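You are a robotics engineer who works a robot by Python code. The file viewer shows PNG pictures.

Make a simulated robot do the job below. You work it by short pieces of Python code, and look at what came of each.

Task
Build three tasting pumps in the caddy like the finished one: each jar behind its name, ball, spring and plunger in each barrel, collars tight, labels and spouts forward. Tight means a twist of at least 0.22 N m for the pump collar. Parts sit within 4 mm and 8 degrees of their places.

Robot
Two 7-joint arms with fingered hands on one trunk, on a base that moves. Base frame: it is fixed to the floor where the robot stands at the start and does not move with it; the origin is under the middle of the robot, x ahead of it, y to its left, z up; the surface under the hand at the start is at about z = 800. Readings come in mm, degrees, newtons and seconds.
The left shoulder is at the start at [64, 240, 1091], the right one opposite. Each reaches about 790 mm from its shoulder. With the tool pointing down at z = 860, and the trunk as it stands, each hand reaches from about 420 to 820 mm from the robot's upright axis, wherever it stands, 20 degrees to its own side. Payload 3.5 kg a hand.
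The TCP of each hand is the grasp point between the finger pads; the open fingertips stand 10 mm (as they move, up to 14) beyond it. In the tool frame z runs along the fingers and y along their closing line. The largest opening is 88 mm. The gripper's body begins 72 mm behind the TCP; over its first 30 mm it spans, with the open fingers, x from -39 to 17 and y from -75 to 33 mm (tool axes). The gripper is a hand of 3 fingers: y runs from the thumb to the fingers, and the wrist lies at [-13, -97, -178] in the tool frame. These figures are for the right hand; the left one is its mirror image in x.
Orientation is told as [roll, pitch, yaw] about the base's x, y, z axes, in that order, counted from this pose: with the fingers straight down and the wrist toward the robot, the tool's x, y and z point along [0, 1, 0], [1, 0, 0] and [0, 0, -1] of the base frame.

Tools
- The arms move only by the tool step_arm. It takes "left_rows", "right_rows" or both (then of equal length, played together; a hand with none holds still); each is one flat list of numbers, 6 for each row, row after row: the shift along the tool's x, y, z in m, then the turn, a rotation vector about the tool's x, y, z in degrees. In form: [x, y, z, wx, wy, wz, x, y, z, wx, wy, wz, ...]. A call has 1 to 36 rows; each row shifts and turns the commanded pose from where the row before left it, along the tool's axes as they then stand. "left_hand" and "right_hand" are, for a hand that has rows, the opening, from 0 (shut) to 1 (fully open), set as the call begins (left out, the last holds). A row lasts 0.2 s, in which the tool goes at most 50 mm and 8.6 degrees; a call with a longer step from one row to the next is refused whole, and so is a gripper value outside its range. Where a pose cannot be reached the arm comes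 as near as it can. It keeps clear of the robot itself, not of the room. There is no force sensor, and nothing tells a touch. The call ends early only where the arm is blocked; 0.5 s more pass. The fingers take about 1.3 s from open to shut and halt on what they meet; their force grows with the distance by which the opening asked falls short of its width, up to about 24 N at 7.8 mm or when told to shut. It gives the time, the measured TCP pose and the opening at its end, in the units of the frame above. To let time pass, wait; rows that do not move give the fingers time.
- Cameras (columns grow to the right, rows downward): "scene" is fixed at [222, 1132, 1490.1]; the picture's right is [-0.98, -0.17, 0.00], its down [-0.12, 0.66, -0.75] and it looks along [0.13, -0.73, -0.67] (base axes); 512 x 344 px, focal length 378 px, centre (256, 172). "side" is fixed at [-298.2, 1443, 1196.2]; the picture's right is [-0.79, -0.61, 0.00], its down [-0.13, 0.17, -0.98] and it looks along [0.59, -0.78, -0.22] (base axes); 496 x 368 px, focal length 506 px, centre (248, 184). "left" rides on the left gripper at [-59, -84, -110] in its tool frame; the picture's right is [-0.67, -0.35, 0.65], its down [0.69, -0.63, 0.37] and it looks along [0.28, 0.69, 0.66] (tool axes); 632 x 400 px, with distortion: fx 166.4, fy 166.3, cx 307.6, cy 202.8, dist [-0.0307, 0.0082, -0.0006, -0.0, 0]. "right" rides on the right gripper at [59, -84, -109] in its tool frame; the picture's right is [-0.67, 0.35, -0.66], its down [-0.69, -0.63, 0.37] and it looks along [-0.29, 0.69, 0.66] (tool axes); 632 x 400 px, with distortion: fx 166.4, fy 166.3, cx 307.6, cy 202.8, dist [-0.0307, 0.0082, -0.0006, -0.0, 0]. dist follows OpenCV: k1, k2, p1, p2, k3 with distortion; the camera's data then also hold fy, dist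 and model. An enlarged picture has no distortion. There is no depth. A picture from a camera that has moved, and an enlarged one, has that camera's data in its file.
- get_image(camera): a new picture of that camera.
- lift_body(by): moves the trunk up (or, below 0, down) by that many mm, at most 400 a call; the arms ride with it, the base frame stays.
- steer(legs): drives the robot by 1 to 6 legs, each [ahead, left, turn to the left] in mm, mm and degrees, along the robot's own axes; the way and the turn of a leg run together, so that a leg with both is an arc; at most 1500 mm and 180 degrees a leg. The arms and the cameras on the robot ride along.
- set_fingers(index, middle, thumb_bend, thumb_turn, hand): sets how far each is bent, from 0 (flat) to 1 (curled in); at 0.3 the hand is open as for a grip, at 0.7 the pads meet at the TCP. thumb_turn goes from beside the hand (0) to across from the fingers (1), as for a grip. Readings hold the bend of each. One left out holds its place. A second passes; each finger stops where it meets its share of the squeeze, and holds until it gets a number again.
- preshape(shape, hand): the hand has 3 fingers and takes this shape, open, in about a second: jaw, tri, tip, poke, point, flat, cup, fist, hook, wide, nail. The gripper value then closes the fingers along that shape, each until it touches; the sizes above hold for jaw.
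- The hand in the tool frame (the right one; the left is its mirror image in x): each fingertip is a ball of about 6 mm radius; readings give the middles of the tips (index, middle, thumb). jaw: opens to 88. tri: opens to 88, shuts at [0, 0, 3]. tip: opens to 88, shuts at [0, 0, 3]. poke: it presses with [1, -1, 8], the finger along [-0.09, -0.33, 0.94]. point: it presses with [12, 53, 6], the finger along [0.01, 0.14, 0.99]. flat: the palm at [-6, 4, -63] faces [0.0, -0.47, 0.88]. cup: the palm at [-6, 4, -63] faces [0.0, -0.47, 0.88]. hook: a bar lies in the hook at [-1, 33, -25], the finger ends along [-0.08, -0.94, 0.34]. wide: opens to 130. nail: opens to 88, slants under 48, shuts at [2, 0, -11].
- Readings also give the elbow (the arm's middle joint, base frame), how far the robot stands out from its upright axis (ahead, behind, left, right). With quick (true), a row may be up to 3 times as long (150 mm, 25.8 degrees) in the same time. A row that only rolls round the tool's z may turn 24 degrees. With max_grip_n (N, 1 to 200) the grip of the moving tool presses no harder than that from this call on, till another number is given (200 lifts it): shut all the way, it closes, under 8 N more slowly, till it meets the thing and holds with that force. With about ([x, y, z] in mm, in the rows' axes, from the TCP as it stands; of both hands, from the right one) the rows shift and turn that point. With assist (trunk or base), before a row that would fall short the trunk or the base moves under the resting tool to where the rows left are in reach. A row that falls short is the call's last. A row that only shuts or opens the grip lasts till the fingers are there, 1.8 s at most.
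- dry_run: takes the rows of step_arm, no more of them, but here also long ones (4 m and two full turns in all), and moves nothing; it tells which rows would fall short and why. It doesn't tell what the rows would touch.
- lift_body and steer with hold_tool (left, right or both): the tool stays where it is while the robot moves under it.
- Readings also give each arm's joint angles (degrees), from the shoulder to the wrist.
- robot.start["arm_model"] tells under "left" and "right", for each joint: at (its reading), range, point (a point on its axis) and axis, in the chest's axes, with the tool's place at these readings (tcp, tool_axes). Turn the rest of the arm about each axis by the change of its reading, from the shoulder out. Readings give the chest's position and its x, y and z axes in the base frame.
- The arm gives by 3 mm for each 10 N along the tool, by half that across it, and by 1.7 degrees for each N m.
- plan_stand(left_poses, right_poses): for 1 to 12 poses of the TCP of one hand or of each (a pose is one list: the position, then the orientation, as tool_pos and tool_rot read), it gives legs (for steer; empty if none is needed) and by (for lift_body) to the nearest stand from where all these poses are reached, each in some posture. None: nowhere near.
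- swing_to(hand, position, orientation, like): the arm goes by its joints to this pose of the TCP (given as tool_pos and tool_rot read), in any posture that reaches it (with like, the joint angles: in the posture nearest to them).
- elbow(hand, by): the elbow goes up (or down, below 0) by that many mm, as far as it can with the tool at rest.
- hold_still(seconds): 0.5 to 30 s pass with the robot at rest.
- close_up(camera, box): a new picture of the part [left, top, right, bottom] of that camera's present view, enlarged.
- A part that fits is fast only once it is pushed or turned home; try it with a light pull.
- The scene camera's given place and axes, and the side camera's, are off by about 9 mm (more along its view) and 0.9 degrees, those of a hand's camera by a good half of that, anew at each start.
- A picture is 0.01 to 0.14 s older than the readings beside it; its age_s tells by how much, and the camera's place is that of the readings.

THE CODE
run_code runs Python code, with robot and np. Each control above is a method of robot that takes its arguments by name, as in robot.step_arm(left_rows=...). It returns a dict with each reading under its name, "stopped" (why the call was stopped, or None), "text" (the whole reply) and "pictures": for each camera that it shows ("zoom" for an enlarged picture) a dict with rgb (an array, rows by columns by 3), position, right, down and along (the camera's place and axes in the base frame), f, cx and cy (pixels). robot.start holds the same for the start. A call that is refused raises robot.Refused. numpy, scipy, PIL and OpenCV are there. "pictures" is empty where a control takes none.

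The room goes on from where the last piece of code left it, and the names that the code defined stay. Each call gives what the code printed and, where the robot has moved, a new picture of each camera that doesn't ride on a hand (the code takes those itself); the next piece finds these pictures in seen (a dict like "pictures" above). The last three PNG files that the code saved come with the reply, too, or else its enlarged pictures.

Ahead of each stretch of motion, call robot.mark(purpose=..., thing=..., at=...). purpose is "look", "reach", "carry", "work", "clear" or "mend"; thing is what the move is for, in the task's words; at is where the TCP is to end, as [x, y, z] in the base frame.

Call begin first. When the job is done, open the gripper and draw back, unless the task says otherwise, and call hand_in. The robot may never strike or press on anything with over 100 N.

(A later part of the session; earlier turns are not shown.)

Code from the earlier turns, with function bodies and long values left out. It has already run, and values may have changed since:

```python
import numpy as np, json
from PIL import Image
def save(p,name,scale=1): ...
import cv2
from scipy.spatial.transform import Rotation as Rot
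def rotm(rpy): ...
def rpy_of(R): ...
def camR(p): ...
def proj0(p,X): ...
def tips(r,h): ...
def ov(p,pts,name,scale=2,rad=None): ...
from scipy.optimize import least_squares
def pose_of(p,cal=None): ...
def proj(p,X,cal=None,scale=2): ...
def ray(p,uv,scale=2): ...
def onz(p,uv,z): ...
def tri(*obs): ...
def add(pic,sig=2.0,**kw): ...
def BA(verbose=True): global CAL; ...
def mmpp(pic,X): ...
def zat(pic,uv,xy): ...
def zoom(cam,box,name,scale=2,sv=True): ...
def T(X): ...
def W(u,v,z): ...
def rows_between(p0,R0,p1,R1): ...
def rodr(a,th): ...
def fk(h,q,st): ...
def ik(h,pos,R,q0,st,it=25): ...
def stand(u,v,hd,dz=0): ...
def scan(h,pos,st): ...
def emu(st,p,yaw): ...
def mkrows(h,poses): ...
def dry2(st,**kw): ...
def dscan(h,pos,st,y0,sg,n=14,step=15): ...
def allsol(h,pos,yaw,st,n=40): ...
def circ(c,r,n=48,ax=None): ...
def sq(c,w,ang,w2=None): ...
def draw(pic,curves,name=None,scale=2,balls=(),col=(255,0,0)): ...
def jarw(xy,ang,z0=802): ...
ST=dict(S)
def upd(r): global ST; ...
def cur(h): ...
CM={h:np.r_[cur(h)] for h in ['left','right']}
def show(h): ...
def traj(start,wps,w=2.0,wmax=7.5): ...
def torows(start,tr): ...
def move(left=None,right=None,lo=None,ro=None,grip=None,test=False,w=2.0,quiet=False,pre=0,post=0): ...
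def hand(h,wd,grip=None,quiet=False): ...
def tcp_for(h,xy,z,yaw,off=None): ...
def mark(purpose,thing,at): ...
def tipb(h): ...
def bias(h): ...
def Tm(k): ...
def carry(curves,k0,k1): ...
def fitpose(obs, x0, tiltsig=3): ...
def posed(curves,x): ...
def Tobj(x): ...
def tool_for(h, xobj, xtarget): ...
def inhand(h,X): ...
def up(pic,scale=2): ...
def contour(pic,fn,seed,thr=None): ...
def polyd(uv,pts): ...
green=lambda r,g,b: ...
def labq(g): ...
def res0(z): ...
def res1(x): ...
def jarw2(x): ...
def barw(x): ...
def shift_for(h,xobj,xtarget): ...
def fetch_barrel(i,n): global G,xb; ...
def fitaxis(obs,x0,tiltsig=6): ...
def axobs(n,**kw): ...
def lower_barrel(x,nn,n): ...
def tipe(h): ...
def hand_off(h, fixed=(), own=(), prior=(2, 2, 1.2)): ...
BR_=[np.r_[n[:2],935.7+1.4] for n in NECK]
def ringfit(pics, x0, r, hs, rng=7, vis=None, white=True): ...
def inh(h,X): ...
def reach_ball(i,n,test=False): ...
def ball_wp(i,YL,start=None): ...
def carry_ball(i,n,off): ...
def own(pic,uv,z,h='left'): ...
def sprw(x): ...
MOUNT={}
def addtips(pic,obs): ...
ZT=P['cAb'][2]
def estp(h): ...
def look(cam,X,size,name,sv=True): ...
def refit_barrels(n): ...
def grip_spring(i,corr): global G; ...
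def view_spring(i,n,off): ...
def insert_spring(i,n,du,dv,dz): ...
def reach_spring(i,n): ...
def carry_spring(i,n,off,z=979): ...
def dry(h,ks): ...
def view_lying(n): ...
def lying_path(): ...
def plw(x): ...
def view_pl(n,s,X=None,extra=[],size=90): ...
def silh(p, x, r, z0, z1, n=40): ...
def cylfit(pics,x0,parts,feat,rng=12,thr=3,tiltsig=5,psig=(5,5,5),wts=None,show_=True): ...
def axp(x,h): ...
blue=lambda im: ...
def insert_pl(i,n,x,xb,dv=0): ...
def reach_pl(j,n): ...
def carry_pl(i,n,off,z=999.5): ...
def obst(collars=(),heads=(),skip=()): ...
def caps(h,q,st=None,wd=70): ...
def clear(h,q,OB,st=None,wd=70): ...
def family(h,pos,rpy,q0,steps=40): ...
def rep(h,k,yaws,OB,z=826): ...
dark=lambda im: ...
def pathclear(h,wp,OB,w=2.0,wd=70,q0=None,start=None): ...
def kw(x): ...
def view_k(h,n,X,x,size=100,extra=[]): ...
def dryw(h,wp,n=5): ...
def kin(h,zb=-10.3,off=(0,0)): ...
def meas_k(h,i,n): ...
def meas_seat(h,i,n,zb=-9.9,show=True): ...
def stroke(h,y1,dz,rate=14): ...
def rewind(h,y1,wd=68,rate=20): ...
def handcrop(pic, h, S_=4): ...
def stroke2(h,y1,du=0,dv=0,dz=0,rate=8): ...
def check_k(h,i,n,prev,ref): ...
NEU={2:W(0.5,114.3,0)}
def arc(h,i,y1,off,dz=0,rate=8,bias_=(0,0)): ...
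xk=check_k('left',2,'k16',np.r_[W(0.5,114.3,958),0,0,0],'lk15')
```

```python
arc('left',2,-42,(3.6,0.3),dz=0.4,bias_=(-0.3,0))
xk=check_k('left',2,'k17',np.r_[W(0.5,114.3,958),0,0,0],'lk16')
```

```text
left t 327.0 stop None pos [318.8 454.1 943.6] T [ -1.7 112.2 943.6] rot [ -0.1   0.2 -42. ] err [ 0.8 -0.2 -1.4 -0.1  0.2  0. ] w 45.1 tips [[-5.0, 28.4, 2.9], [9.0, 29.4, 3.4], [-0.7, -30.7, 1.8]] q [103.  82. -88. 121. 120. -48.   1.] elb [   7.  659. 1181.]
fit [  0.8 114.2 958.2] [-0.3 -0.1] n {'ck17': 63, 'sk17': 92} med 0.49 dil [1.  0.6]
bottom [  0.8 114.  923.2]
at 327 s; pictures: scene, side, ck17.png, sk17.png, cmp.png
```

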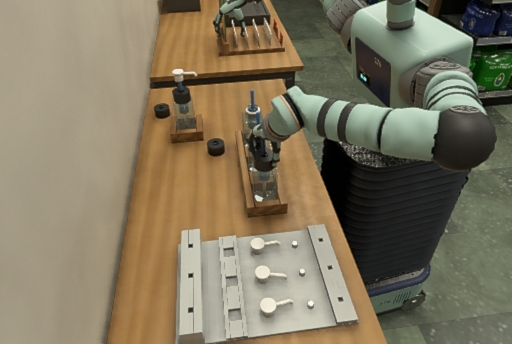

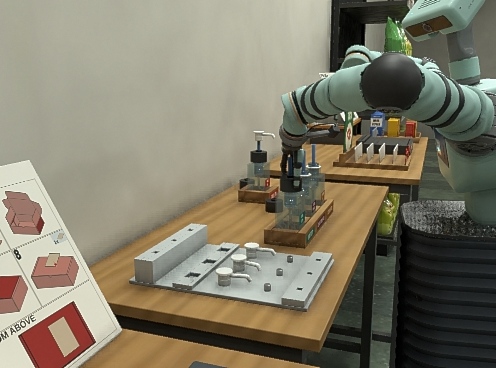

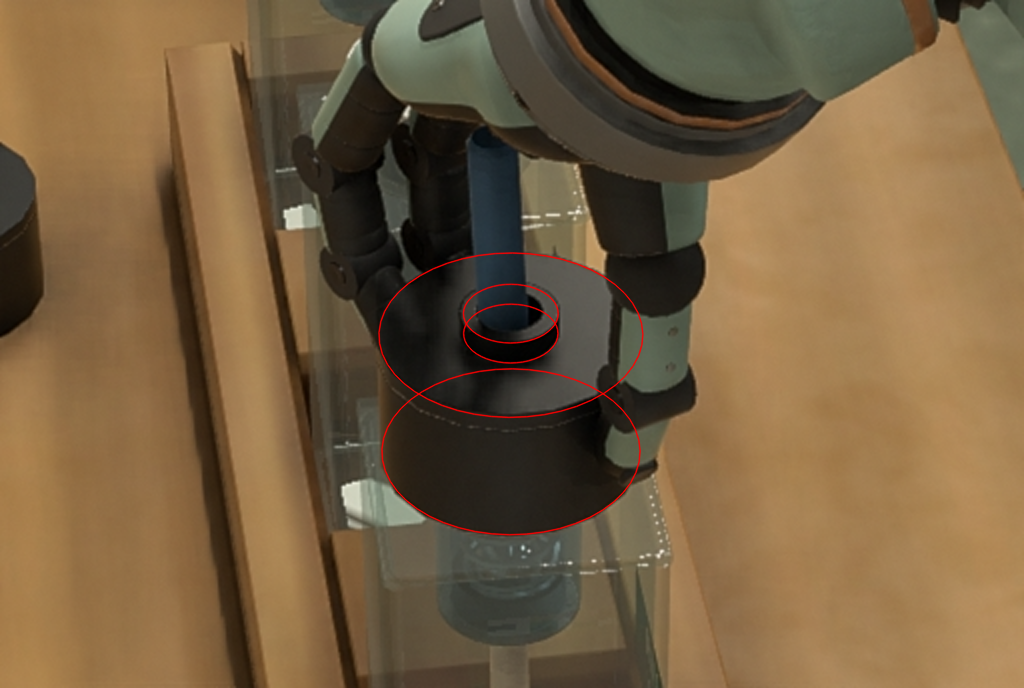

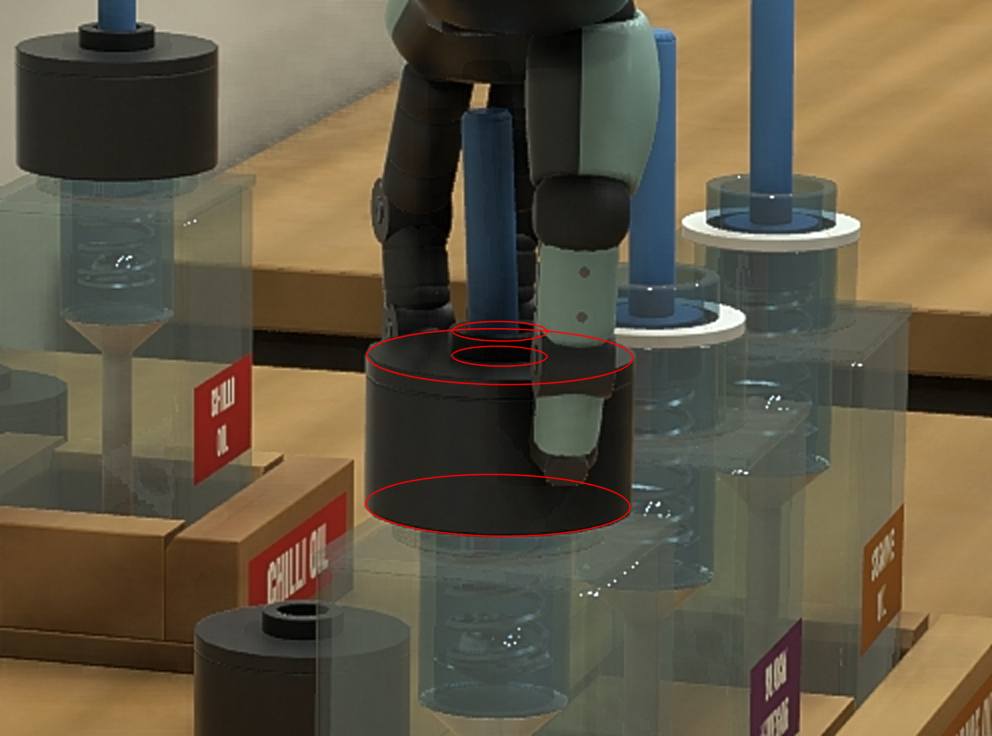

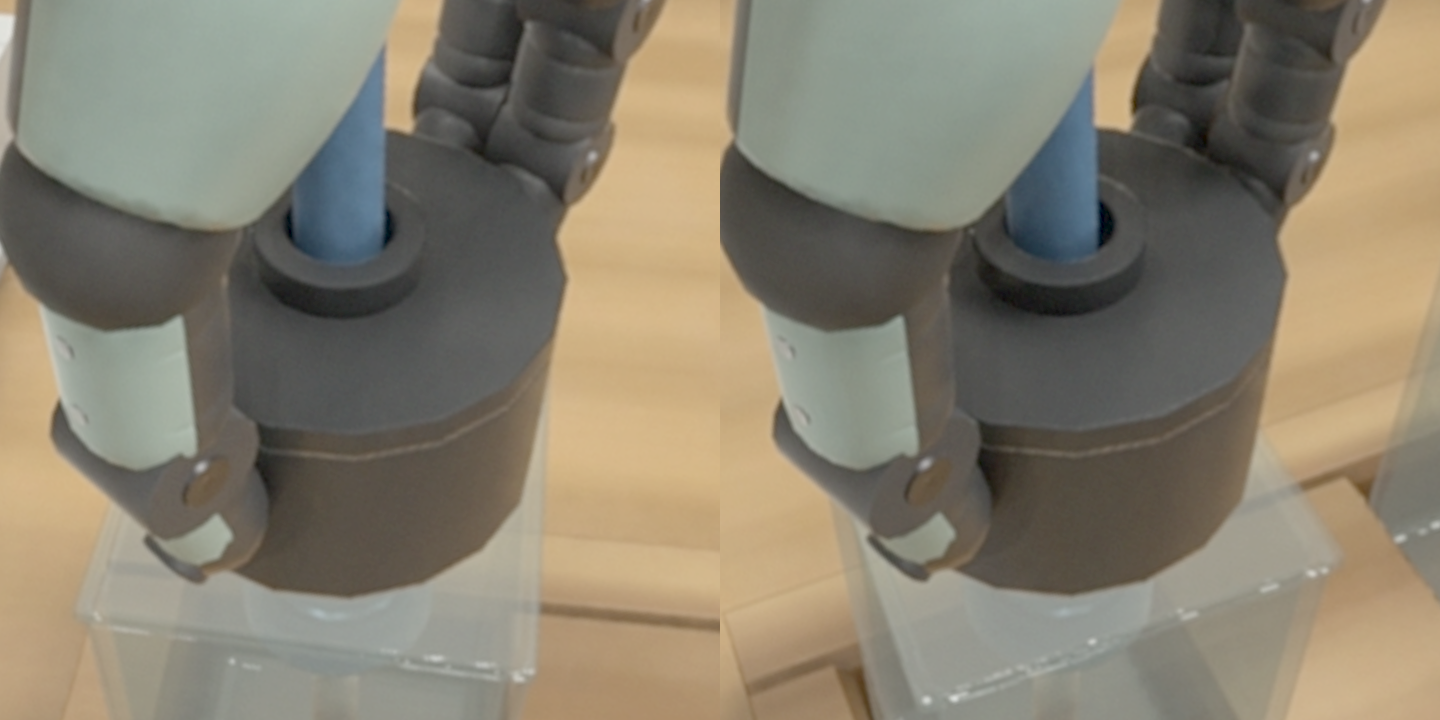

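```python
arc('left',2,-75,(3.6,0.3),dz=1.8,bias_=(-0.1,0))
xk=check_k('left',2,'k18',np.r_[W(0.5,114.3,957.3),0,0,0],'lk17')
```

```text
left t 328.7 stop None pos [317.5 455.1 943.1] T [ -2.7 113.6 943.1] rot [  0.   -0.1 -75.4] err [ 0.6 -1.  -0.1  0.  -0.1 -0.4] w 45.8 tips [[-5.1, 27.2, 2.4], [9.6, 29.9, 3.1], [-0.1, -30.3, 1.7]] q [ 95.  75. -80. 107. 149. -70. -39.] elb [  39.  660. 1154.]
fit [  0.6 113.5 957.2] [0.4 0.2] n {'ck18': 96, 'sk18': 84} med 0.45 dil [0.9 0.5]
bottom [  0.6 113.8 922.2]
at 329 s; pictures: scene, side, ck18.png, sk18.png, cmp.png
```

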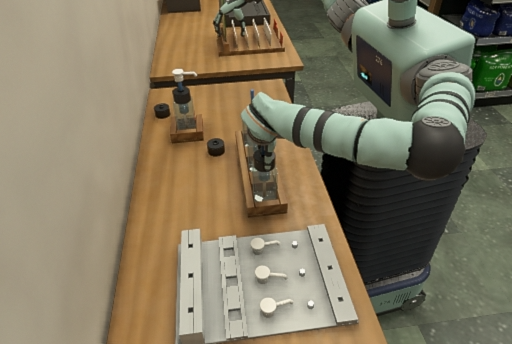

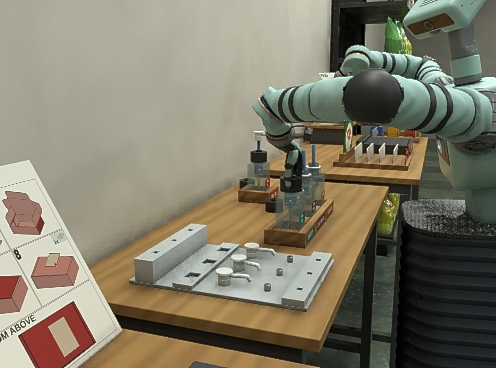

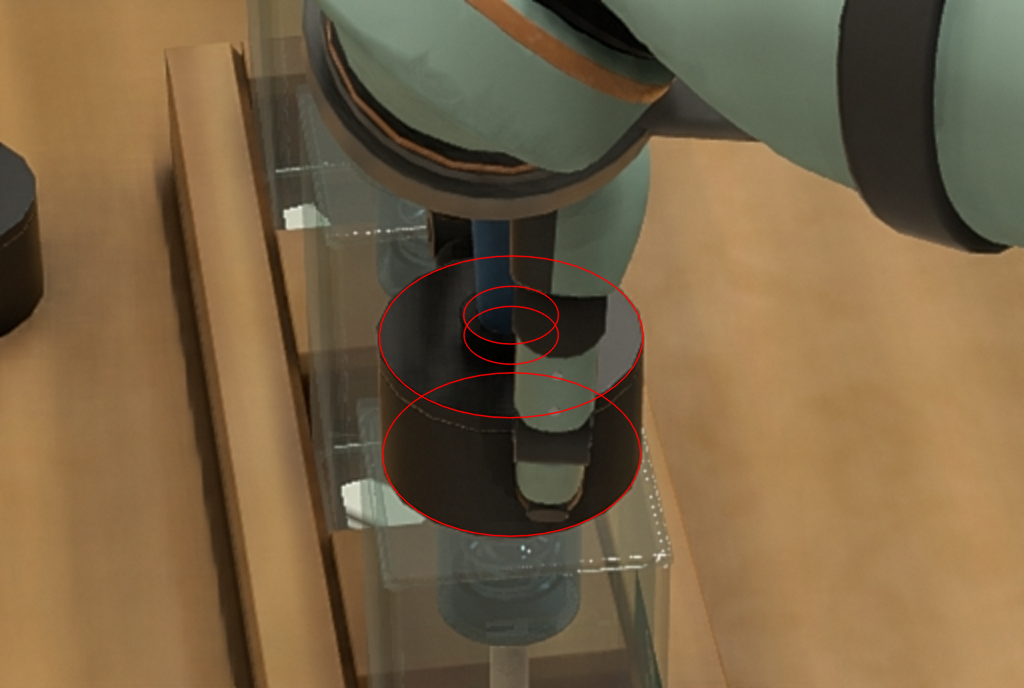

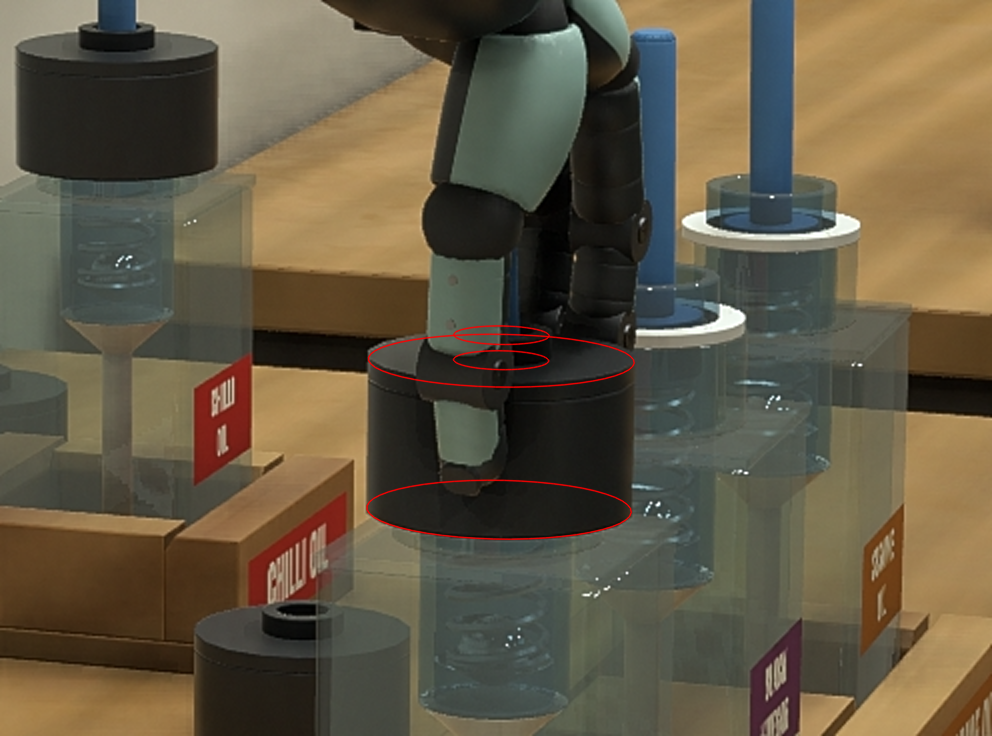

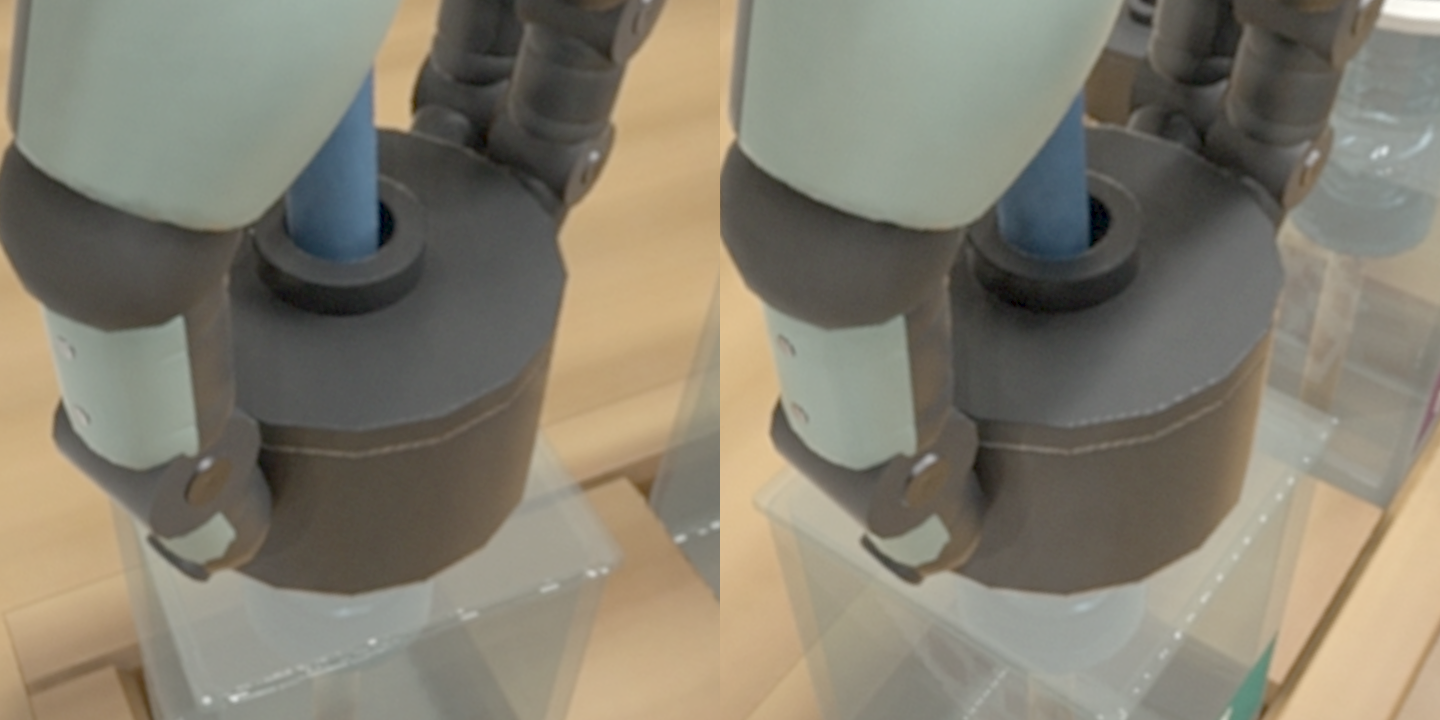

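```python
arc('left',2,-105,(3.6,0.3),dz=0.6,bias_=(-0.1,0))
xk=check_k('left',2,'k19',np.r_[W(0.5,114.3,957),0,0,0],'lk18')
```

```text
left t 330.3 stop None pos [317.2 459.2 940.8] T [ -1.8 117.6 940.8] rot [   0.    -0.1 -104.7] err [ 0.2  1.2 -1.8  0.  -0.1  0.3] w 45.2 tips [[-5.1, 27.2, 2.4], [10.1, 29.0, 3.4], [-2.0, -29.6, 2.3]] q [ 94.  66. -77.  95. 163. -96. -56.] elb [  81.  642. 1143.]
fit [  0.6 114.9 956.8] [-0.3 -0.1] n {'ck19': 87, 'sk19': 84} med 0.45 dil [0.9 0.6]
bottom [  0.5 114.7 921.8]
at 330 s; pictures: scene, side, ck19.png, sk19.png, cmp.png
```

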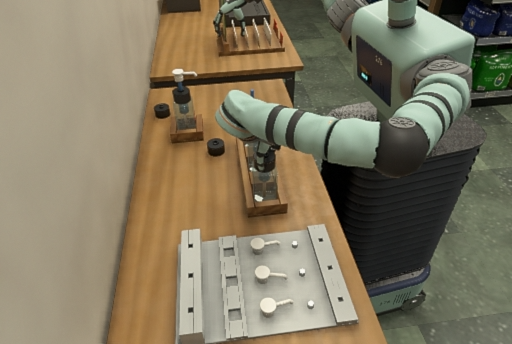

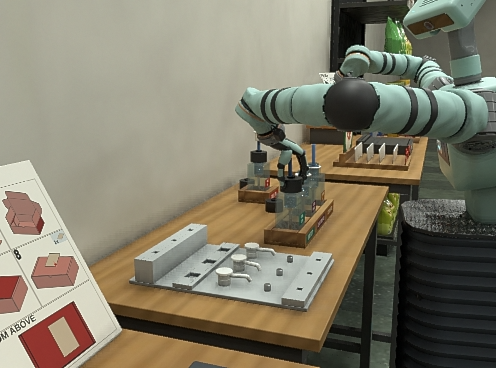

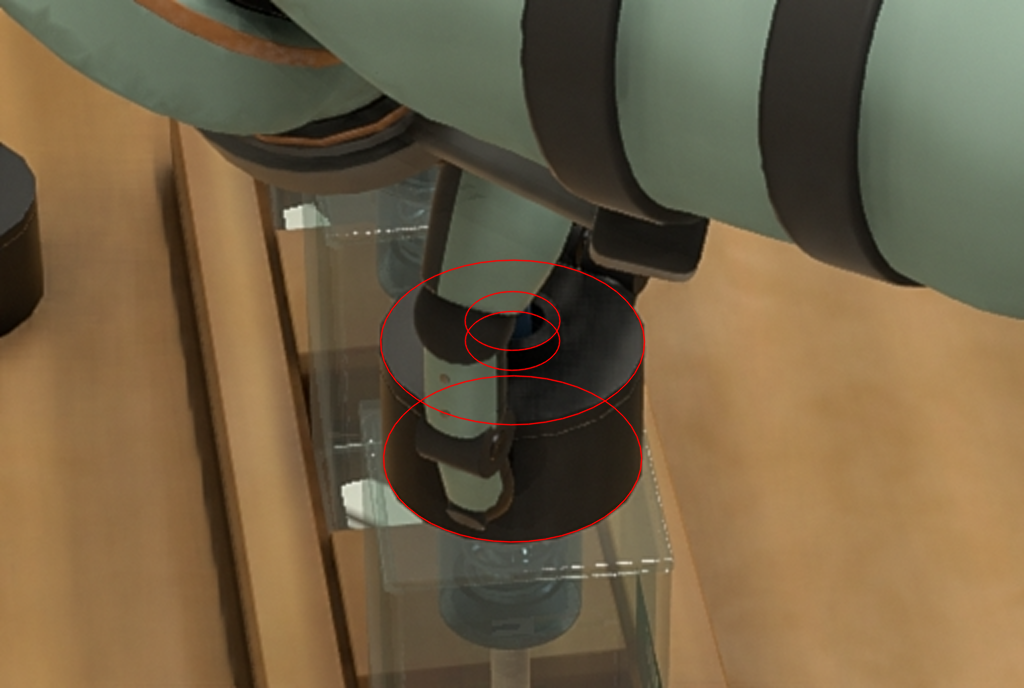

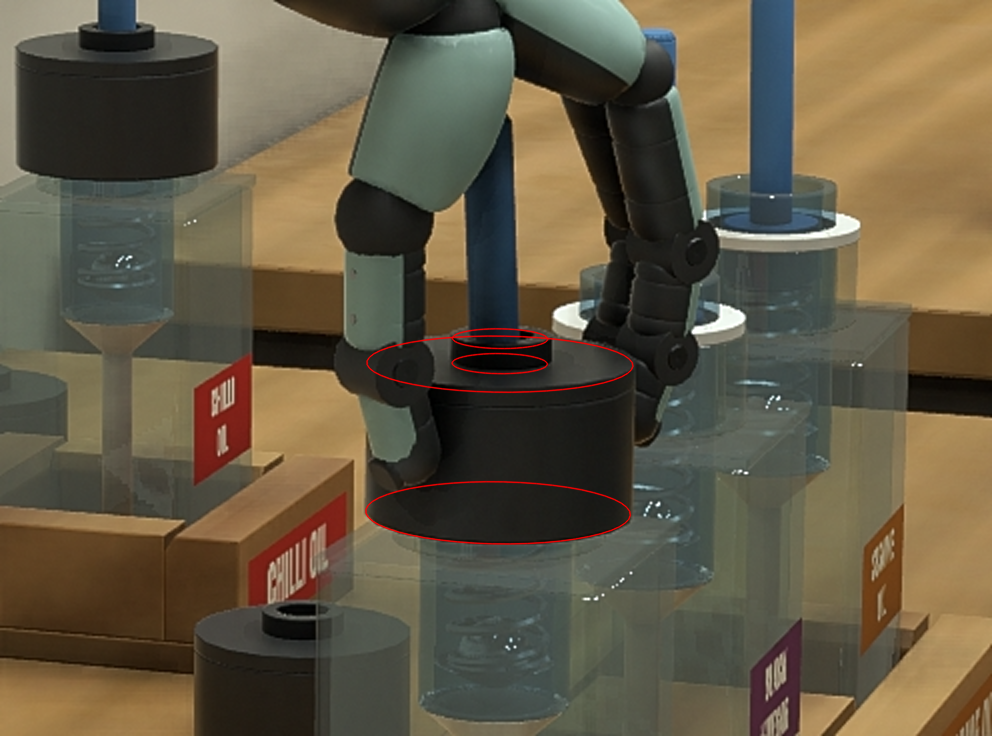

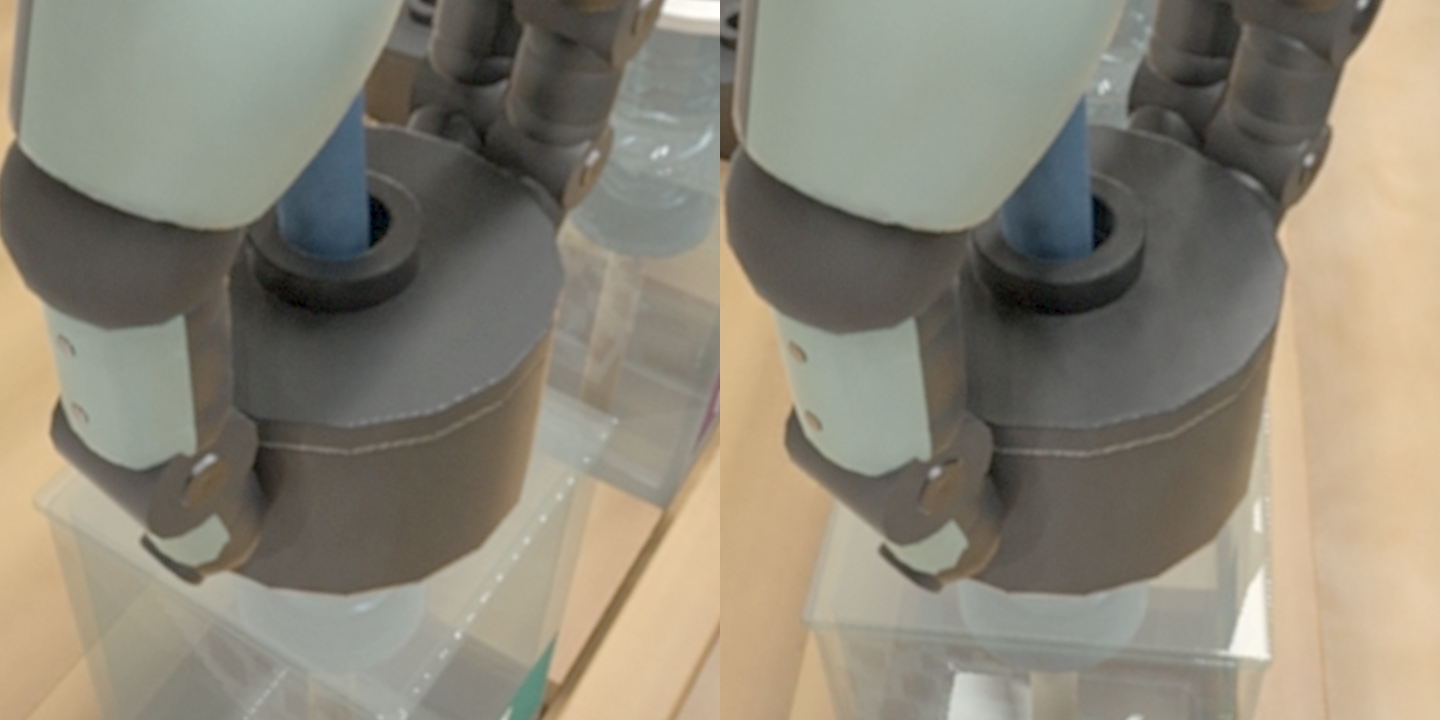

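```python
def snap(h):
    p=dict(robot.get_image(camera=h)['pictures'][h]); p['cam']=h; return p,np.array(ST[h+'_tool_rot'],float)
def springback(h,A,B,dbg=False):
    (p,r0),(q,r1)=A,B
    g0,g1=[cv2.GaussianBlur(cv2.cvtColor(x['rgb'],cv2.COLOR_RGB2GRAY),(0,0),0.8) for x in(p,q)]
    g1=np.clip(g1*(g0.mean()/g1.mean()),0,255).astype(np.uint8)
    f=cv2.goodFeaturesToTrack(g0,1500,0.004,5); f1,ok,er=cv2.calcOpticalFlowPyrLK(g0,g1,f,None,winSize=(15,15),maxLevel=1)
    f,f1=f[ok.ravel()==1],f1[ok.ravel()==1]
    K=np.array([[p['f'],0,p['cx']-.5],[0,p.get('fy',p['f']),p['cy']-.5],[0,0,1]]); D=np.array(p['dist'],float)
    a,b=[np.c_[cv2.undistortPoints(x,K,D).reshape(-1,2),np.ones(len(x))] for x in(f,f1)]
    R=np.array([p['right'],p['down'],p['along']],float).T; c=np.array(p['position'],float)
    a=a@R.T; b=b@R.T; a/=np.linalg.norm(a,axis=1)[:,None]; b/=np.linalg.norm(b,axis=1)[:,None]
    # inverse depth: table plane where the ray meets the table, else far
    s=np.where(a[:,2]<-0.05,(ZT-c[2])/np.minimum(a[:,2],-0.05),3000); X=c+a*s[:,None]; t=np.array([T(x) for x in X])
    on=(t[:,0]>-165)&(t[:,0]<340)&(np.abs(t[:,1])<520); s=np.where(on,s,np.where(t[:,0]>=340,np.maximum(s*340/np.maximum(t[:,0],340),300),1300))
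    # drop the hand, the held part and the jars
    Rt=R@MOUNT[h][1].T; o=c-Rt@MOUNT[h][0]; keep=np.ones(len(a),bool)
    pts=[(o+Rt@np.array(v,float),r) for v,r in [((0,0,0),48),((0,0,-50),62),((0,-30,-90),52),((0,40,-30),30),((0,-60,-130),52)]]+[(W(0,v,z),50) for v in(-114,0,114) for z in(860,900,960)]
    for x,r in pts:
        d=x-c; keep&=(np.linalg.norm(np.cross(a,d),axis=1)>r)|(a@d<0)
    a,b,s=a[keep],b[keep],s[keep]
    def res(z):
        d=a*s[:,None]-z[3:]; d/=np.linalg.norm(d,axis=1)[:,None]
        return np.r_[((d-b@Rot.from_rotvec(np.radians(z[:3])).as_matrix().T)*166/0.15).ravel(),z[3:]/3]
    z=least_squares(res,np.zeros(6),loss='cauchy'); 
    print('spring-back about z: picture %.2f deg (x,y %.2f %.2f; shift %s; n %d, med %.2f), reading %.2f deg -> %.2f N m'%(z.x[2],z.x[0],z.x[1],z.x[3:].round(1),len(a),np.median(np.abs(z.fun)),r1[2]-r0[2],-z.x[2]/1.7))
    if dbg:
        im=p['rgb'].copy()
        for u in f[keep].reshape(-1,2): cv2.circle(im,(int(u[0]),int(u[1])),2,(255,0,0),-1)
        Image.fromarray(im).resize((1264,800)).save('dbg.png')
    return -z.x[2]/1.7
A_=snap('left'); hand('left',66); B_=snap('left')
springback('left',A_,B_,dbg=True)
xk=check_k('left',2,'k20',xk,'lk19')
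```

```text
left t 331.6 stop None pos [318.  457.  940.3] T [ -1.7 115.2 940.3] rot [   0.     0.  -104.8] err [ 1.  -1.  -2.3  0.   0.   0.2] w 67.1 tips [[-5.7, 38.5, 3.7], [10.3, 39.4, 2.6], [-1.0, -39.5, 2.6]] q [ 94.  65. -77.  95. 163. -96. -56.] elb [  81.  642. 1143.]
spring-back about z: picture -0.10 deg (x,y 0.07 0.01; shift [ 0.5 -0.5 -0.4]; n 388, med 0.24), reading -0.10 deg -> 0.06 N m
fit [  0.6 115.5 956.8] [-0.6 -0.1] n {'ck20': 77, 'sk20': 76} med 0.57 dil [0.8 0.6]
bottom [  0.6 115.1 921.8]
at 332 s; pictures: scene, side, ck20.png, sk20.png, cmp.png
```

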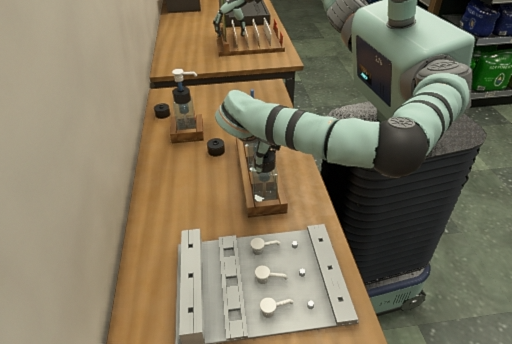

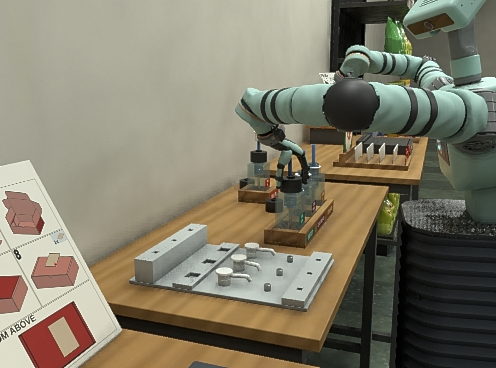

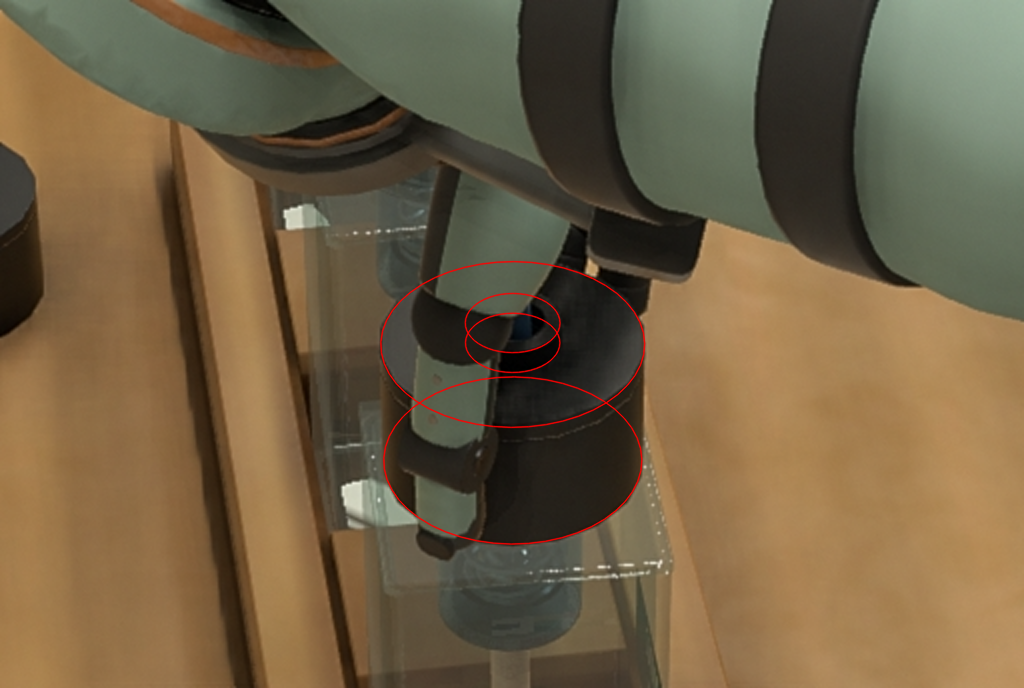

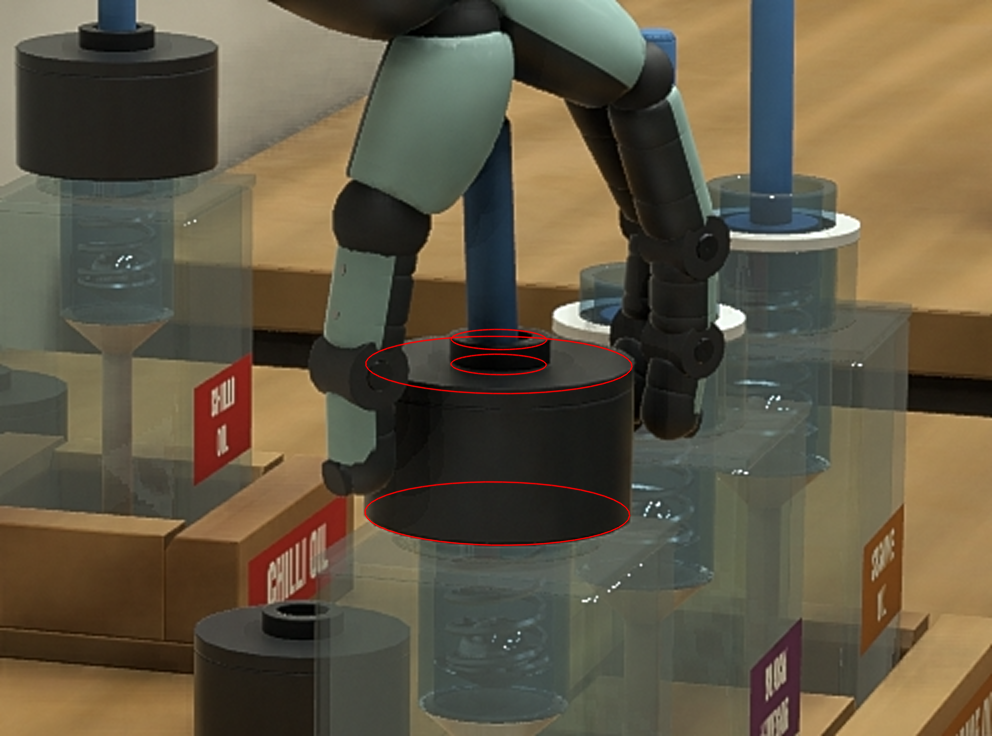

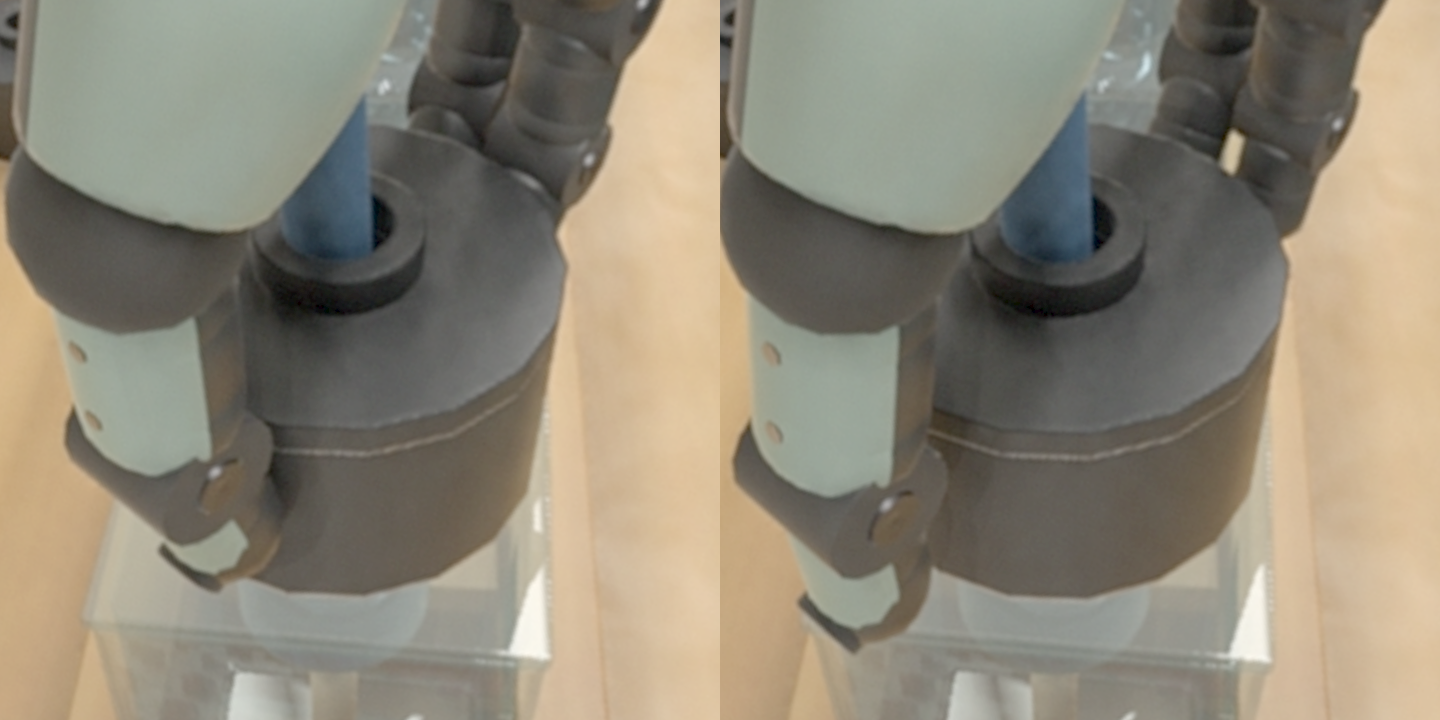

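```python
p=W(0.4,115.8,947.3)
move(left=[(p,30,40,20)],w=1.5)
hand('left',43,grip=16)
look('left',np.r_[BR_[2][:2],950],130,'lk21',sv=False)
stroke2('left',10,dz=0.6,rate=6)
xk=check_k('left',2,'k22',xk,'lk21')
```

```text
left t 334.0 stop None pos [319.4 458.6 945. ] T [  0.1 116.4 945. ] rot [-0.1  0.  29.9] err [-0.4  0.5 -2.3 -0.1  0.  -0.1] w 67.1 tips [[-5.6, 38.4, 3.4], [10.3, 39.4, 2.6], [-0.5, -40.0, 3.2]] q [ 119.   72. -100.  134.   87.  -85.  125.] elb [  55.  632. 1222.]
left t 335.3 stop None pos [319.5 458.5 944.8] T [  0.2 116.2 944.8] rot [ 0.   0.  29.8] err [-0.3  0.4 -2.5  0.   0.  -0.2] w 43.1 tips [[-5.6, 25.9, 3.7], [10.4, 26.3, 2.3], [-0.1, -28.3, 3.0]] q [ 119.   72. -100.  134.   87.  -85.  125.] elb [  55.  632. 1222.]
left t 336.8 stop None pos [319.7 459.1 944.6] T [  0.6 116.7 944.6] rot [-0.1 -0.2 10.2] err [-0.1  1.  -2.1 -0.1 -0.2  0.2] w 44.5 tips [[-4.1, 28.0, 4.1], [9.2, 25.4, 2.3], [-1.2, -31.0, 3.2]] q [113.  79. -96. 134.  82. -69.  96.] elb [  25.  646. 1207.]
fit [  1.3 116.9 956.5] [-8.6 -1.1] n {'ck22': 24, 'sk22': 23} med 0.83 dil [1.2 0.8]
bottom [  0.4 111.7 921.9]
at 337 s; pictures: scene, side, ck22.png, sk22.png, cmp.png
```

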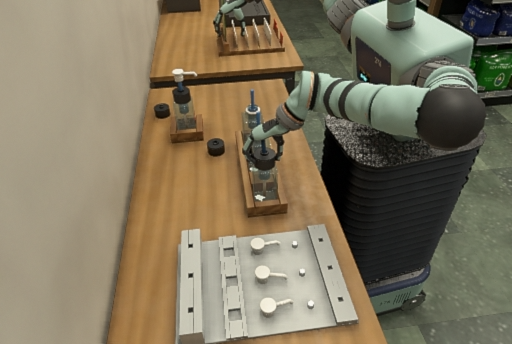

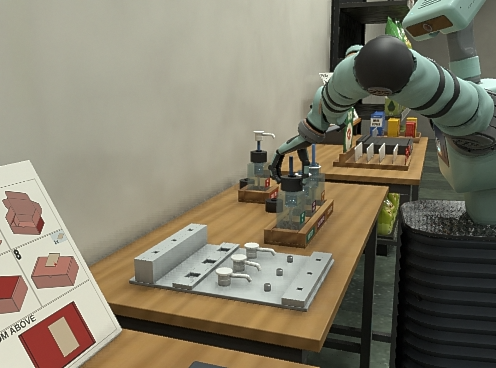

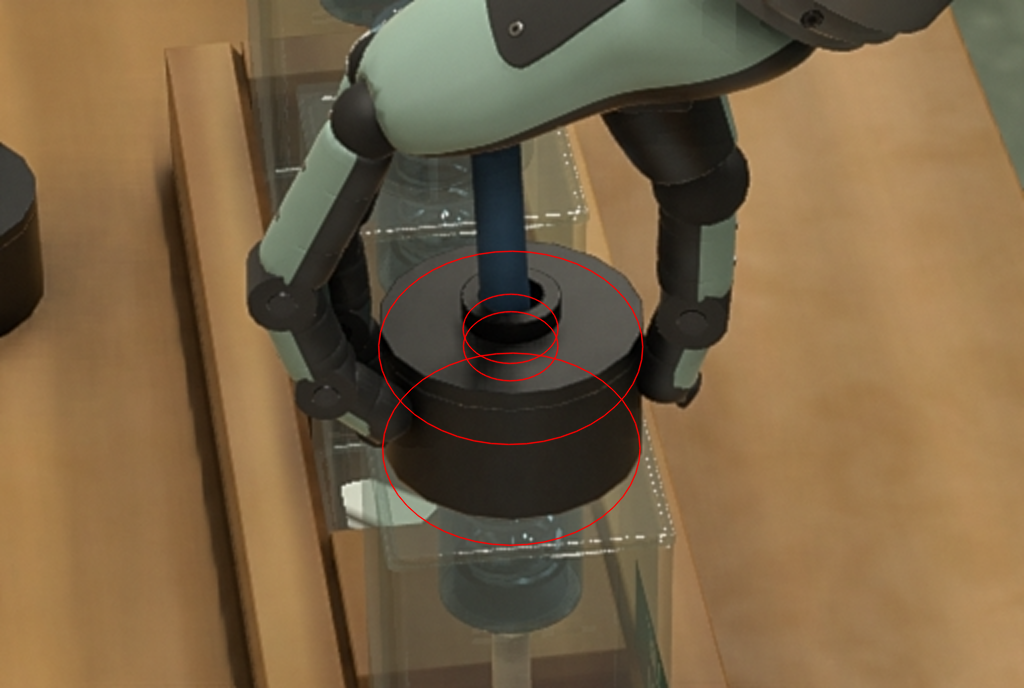

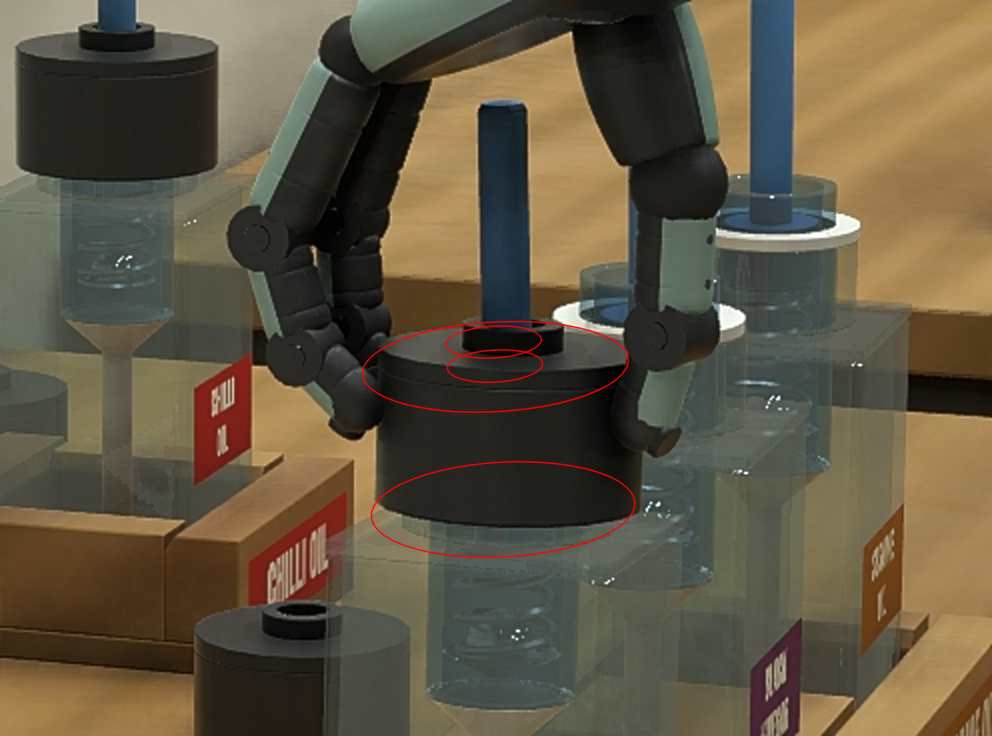

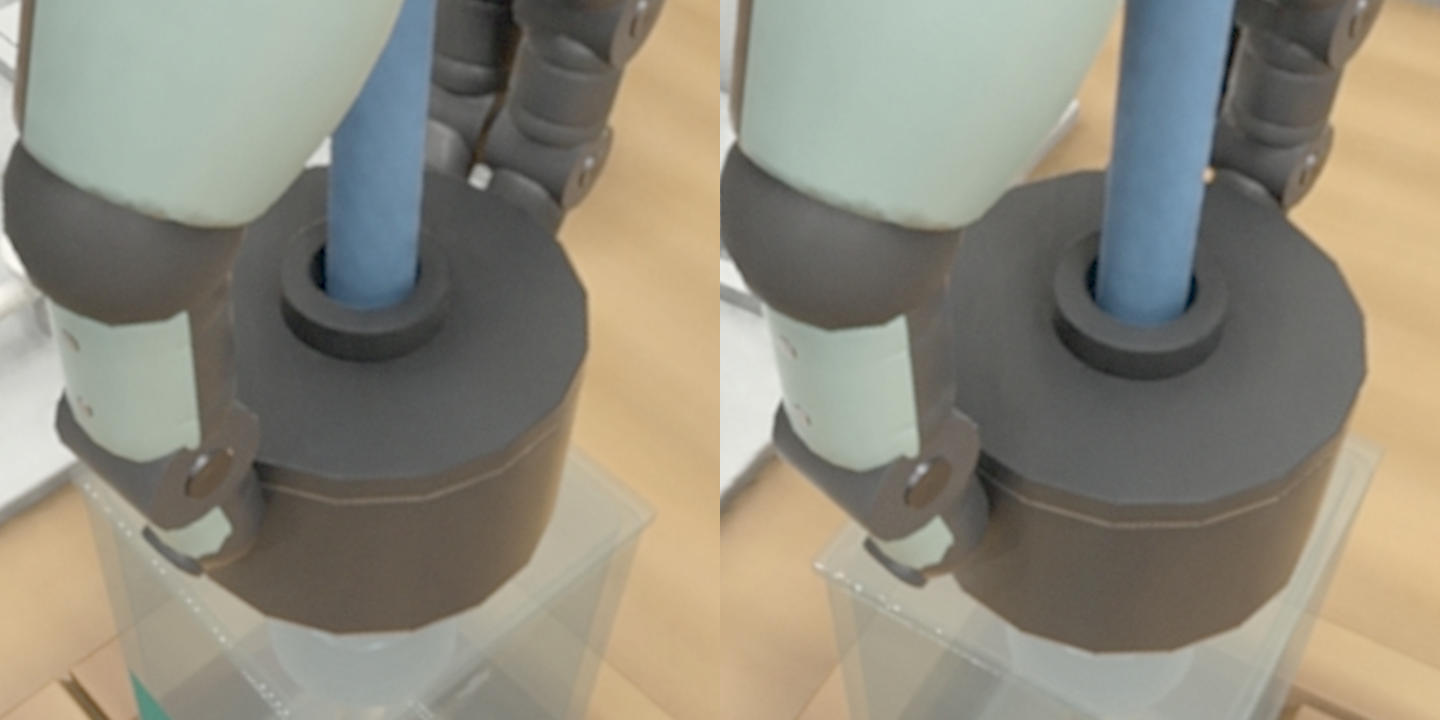

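```python
A_=snap('left'); hand('left',62); B_=snap('left')
springback('left',A_,B_)
xk=check_k('left',2,'k23',np.r_[W(0.5,114.5,956.8),0,0,0],'lk21')
print(inh('left',xk[:3]))
```

```text
left t 338.0 stop None pos [320.1 458.1 944.8] T [  0.7 115.7 944.8] rot [-0.1 -0.1 10.1] err [ 0.3 -0.  -1.9 -0.1 -0.1  0.1] w 62.2 tips [[-5.1, 36.2, 3.9], [10.5, 37.2, 3.3], [-0.3, -38.5, 2.9]] q [113.  78. -96. 134.  82. -69.  96.] elb [  25.  647. 1204.]
spring-back about z: picture -0.07 deg (x,y -0.07 0.15; shift [-0.1 -0.5 -0.6]; n 68, med 0.33), reading -0.10 deg -> 0.04 N m
fit [  0.3 115.6 956.7] [-0.6 -0. ] n {'ck23': 98, 'sk23': 92} med 0.3 dil [1.2 0.7]
bottom [  0.2 115.2 921.7]
[ -0.65195927  -0.72464787 -11.41380567]
at 338 s; pictures: scene, side, ck23.png, sk23.png, cmp.png
```

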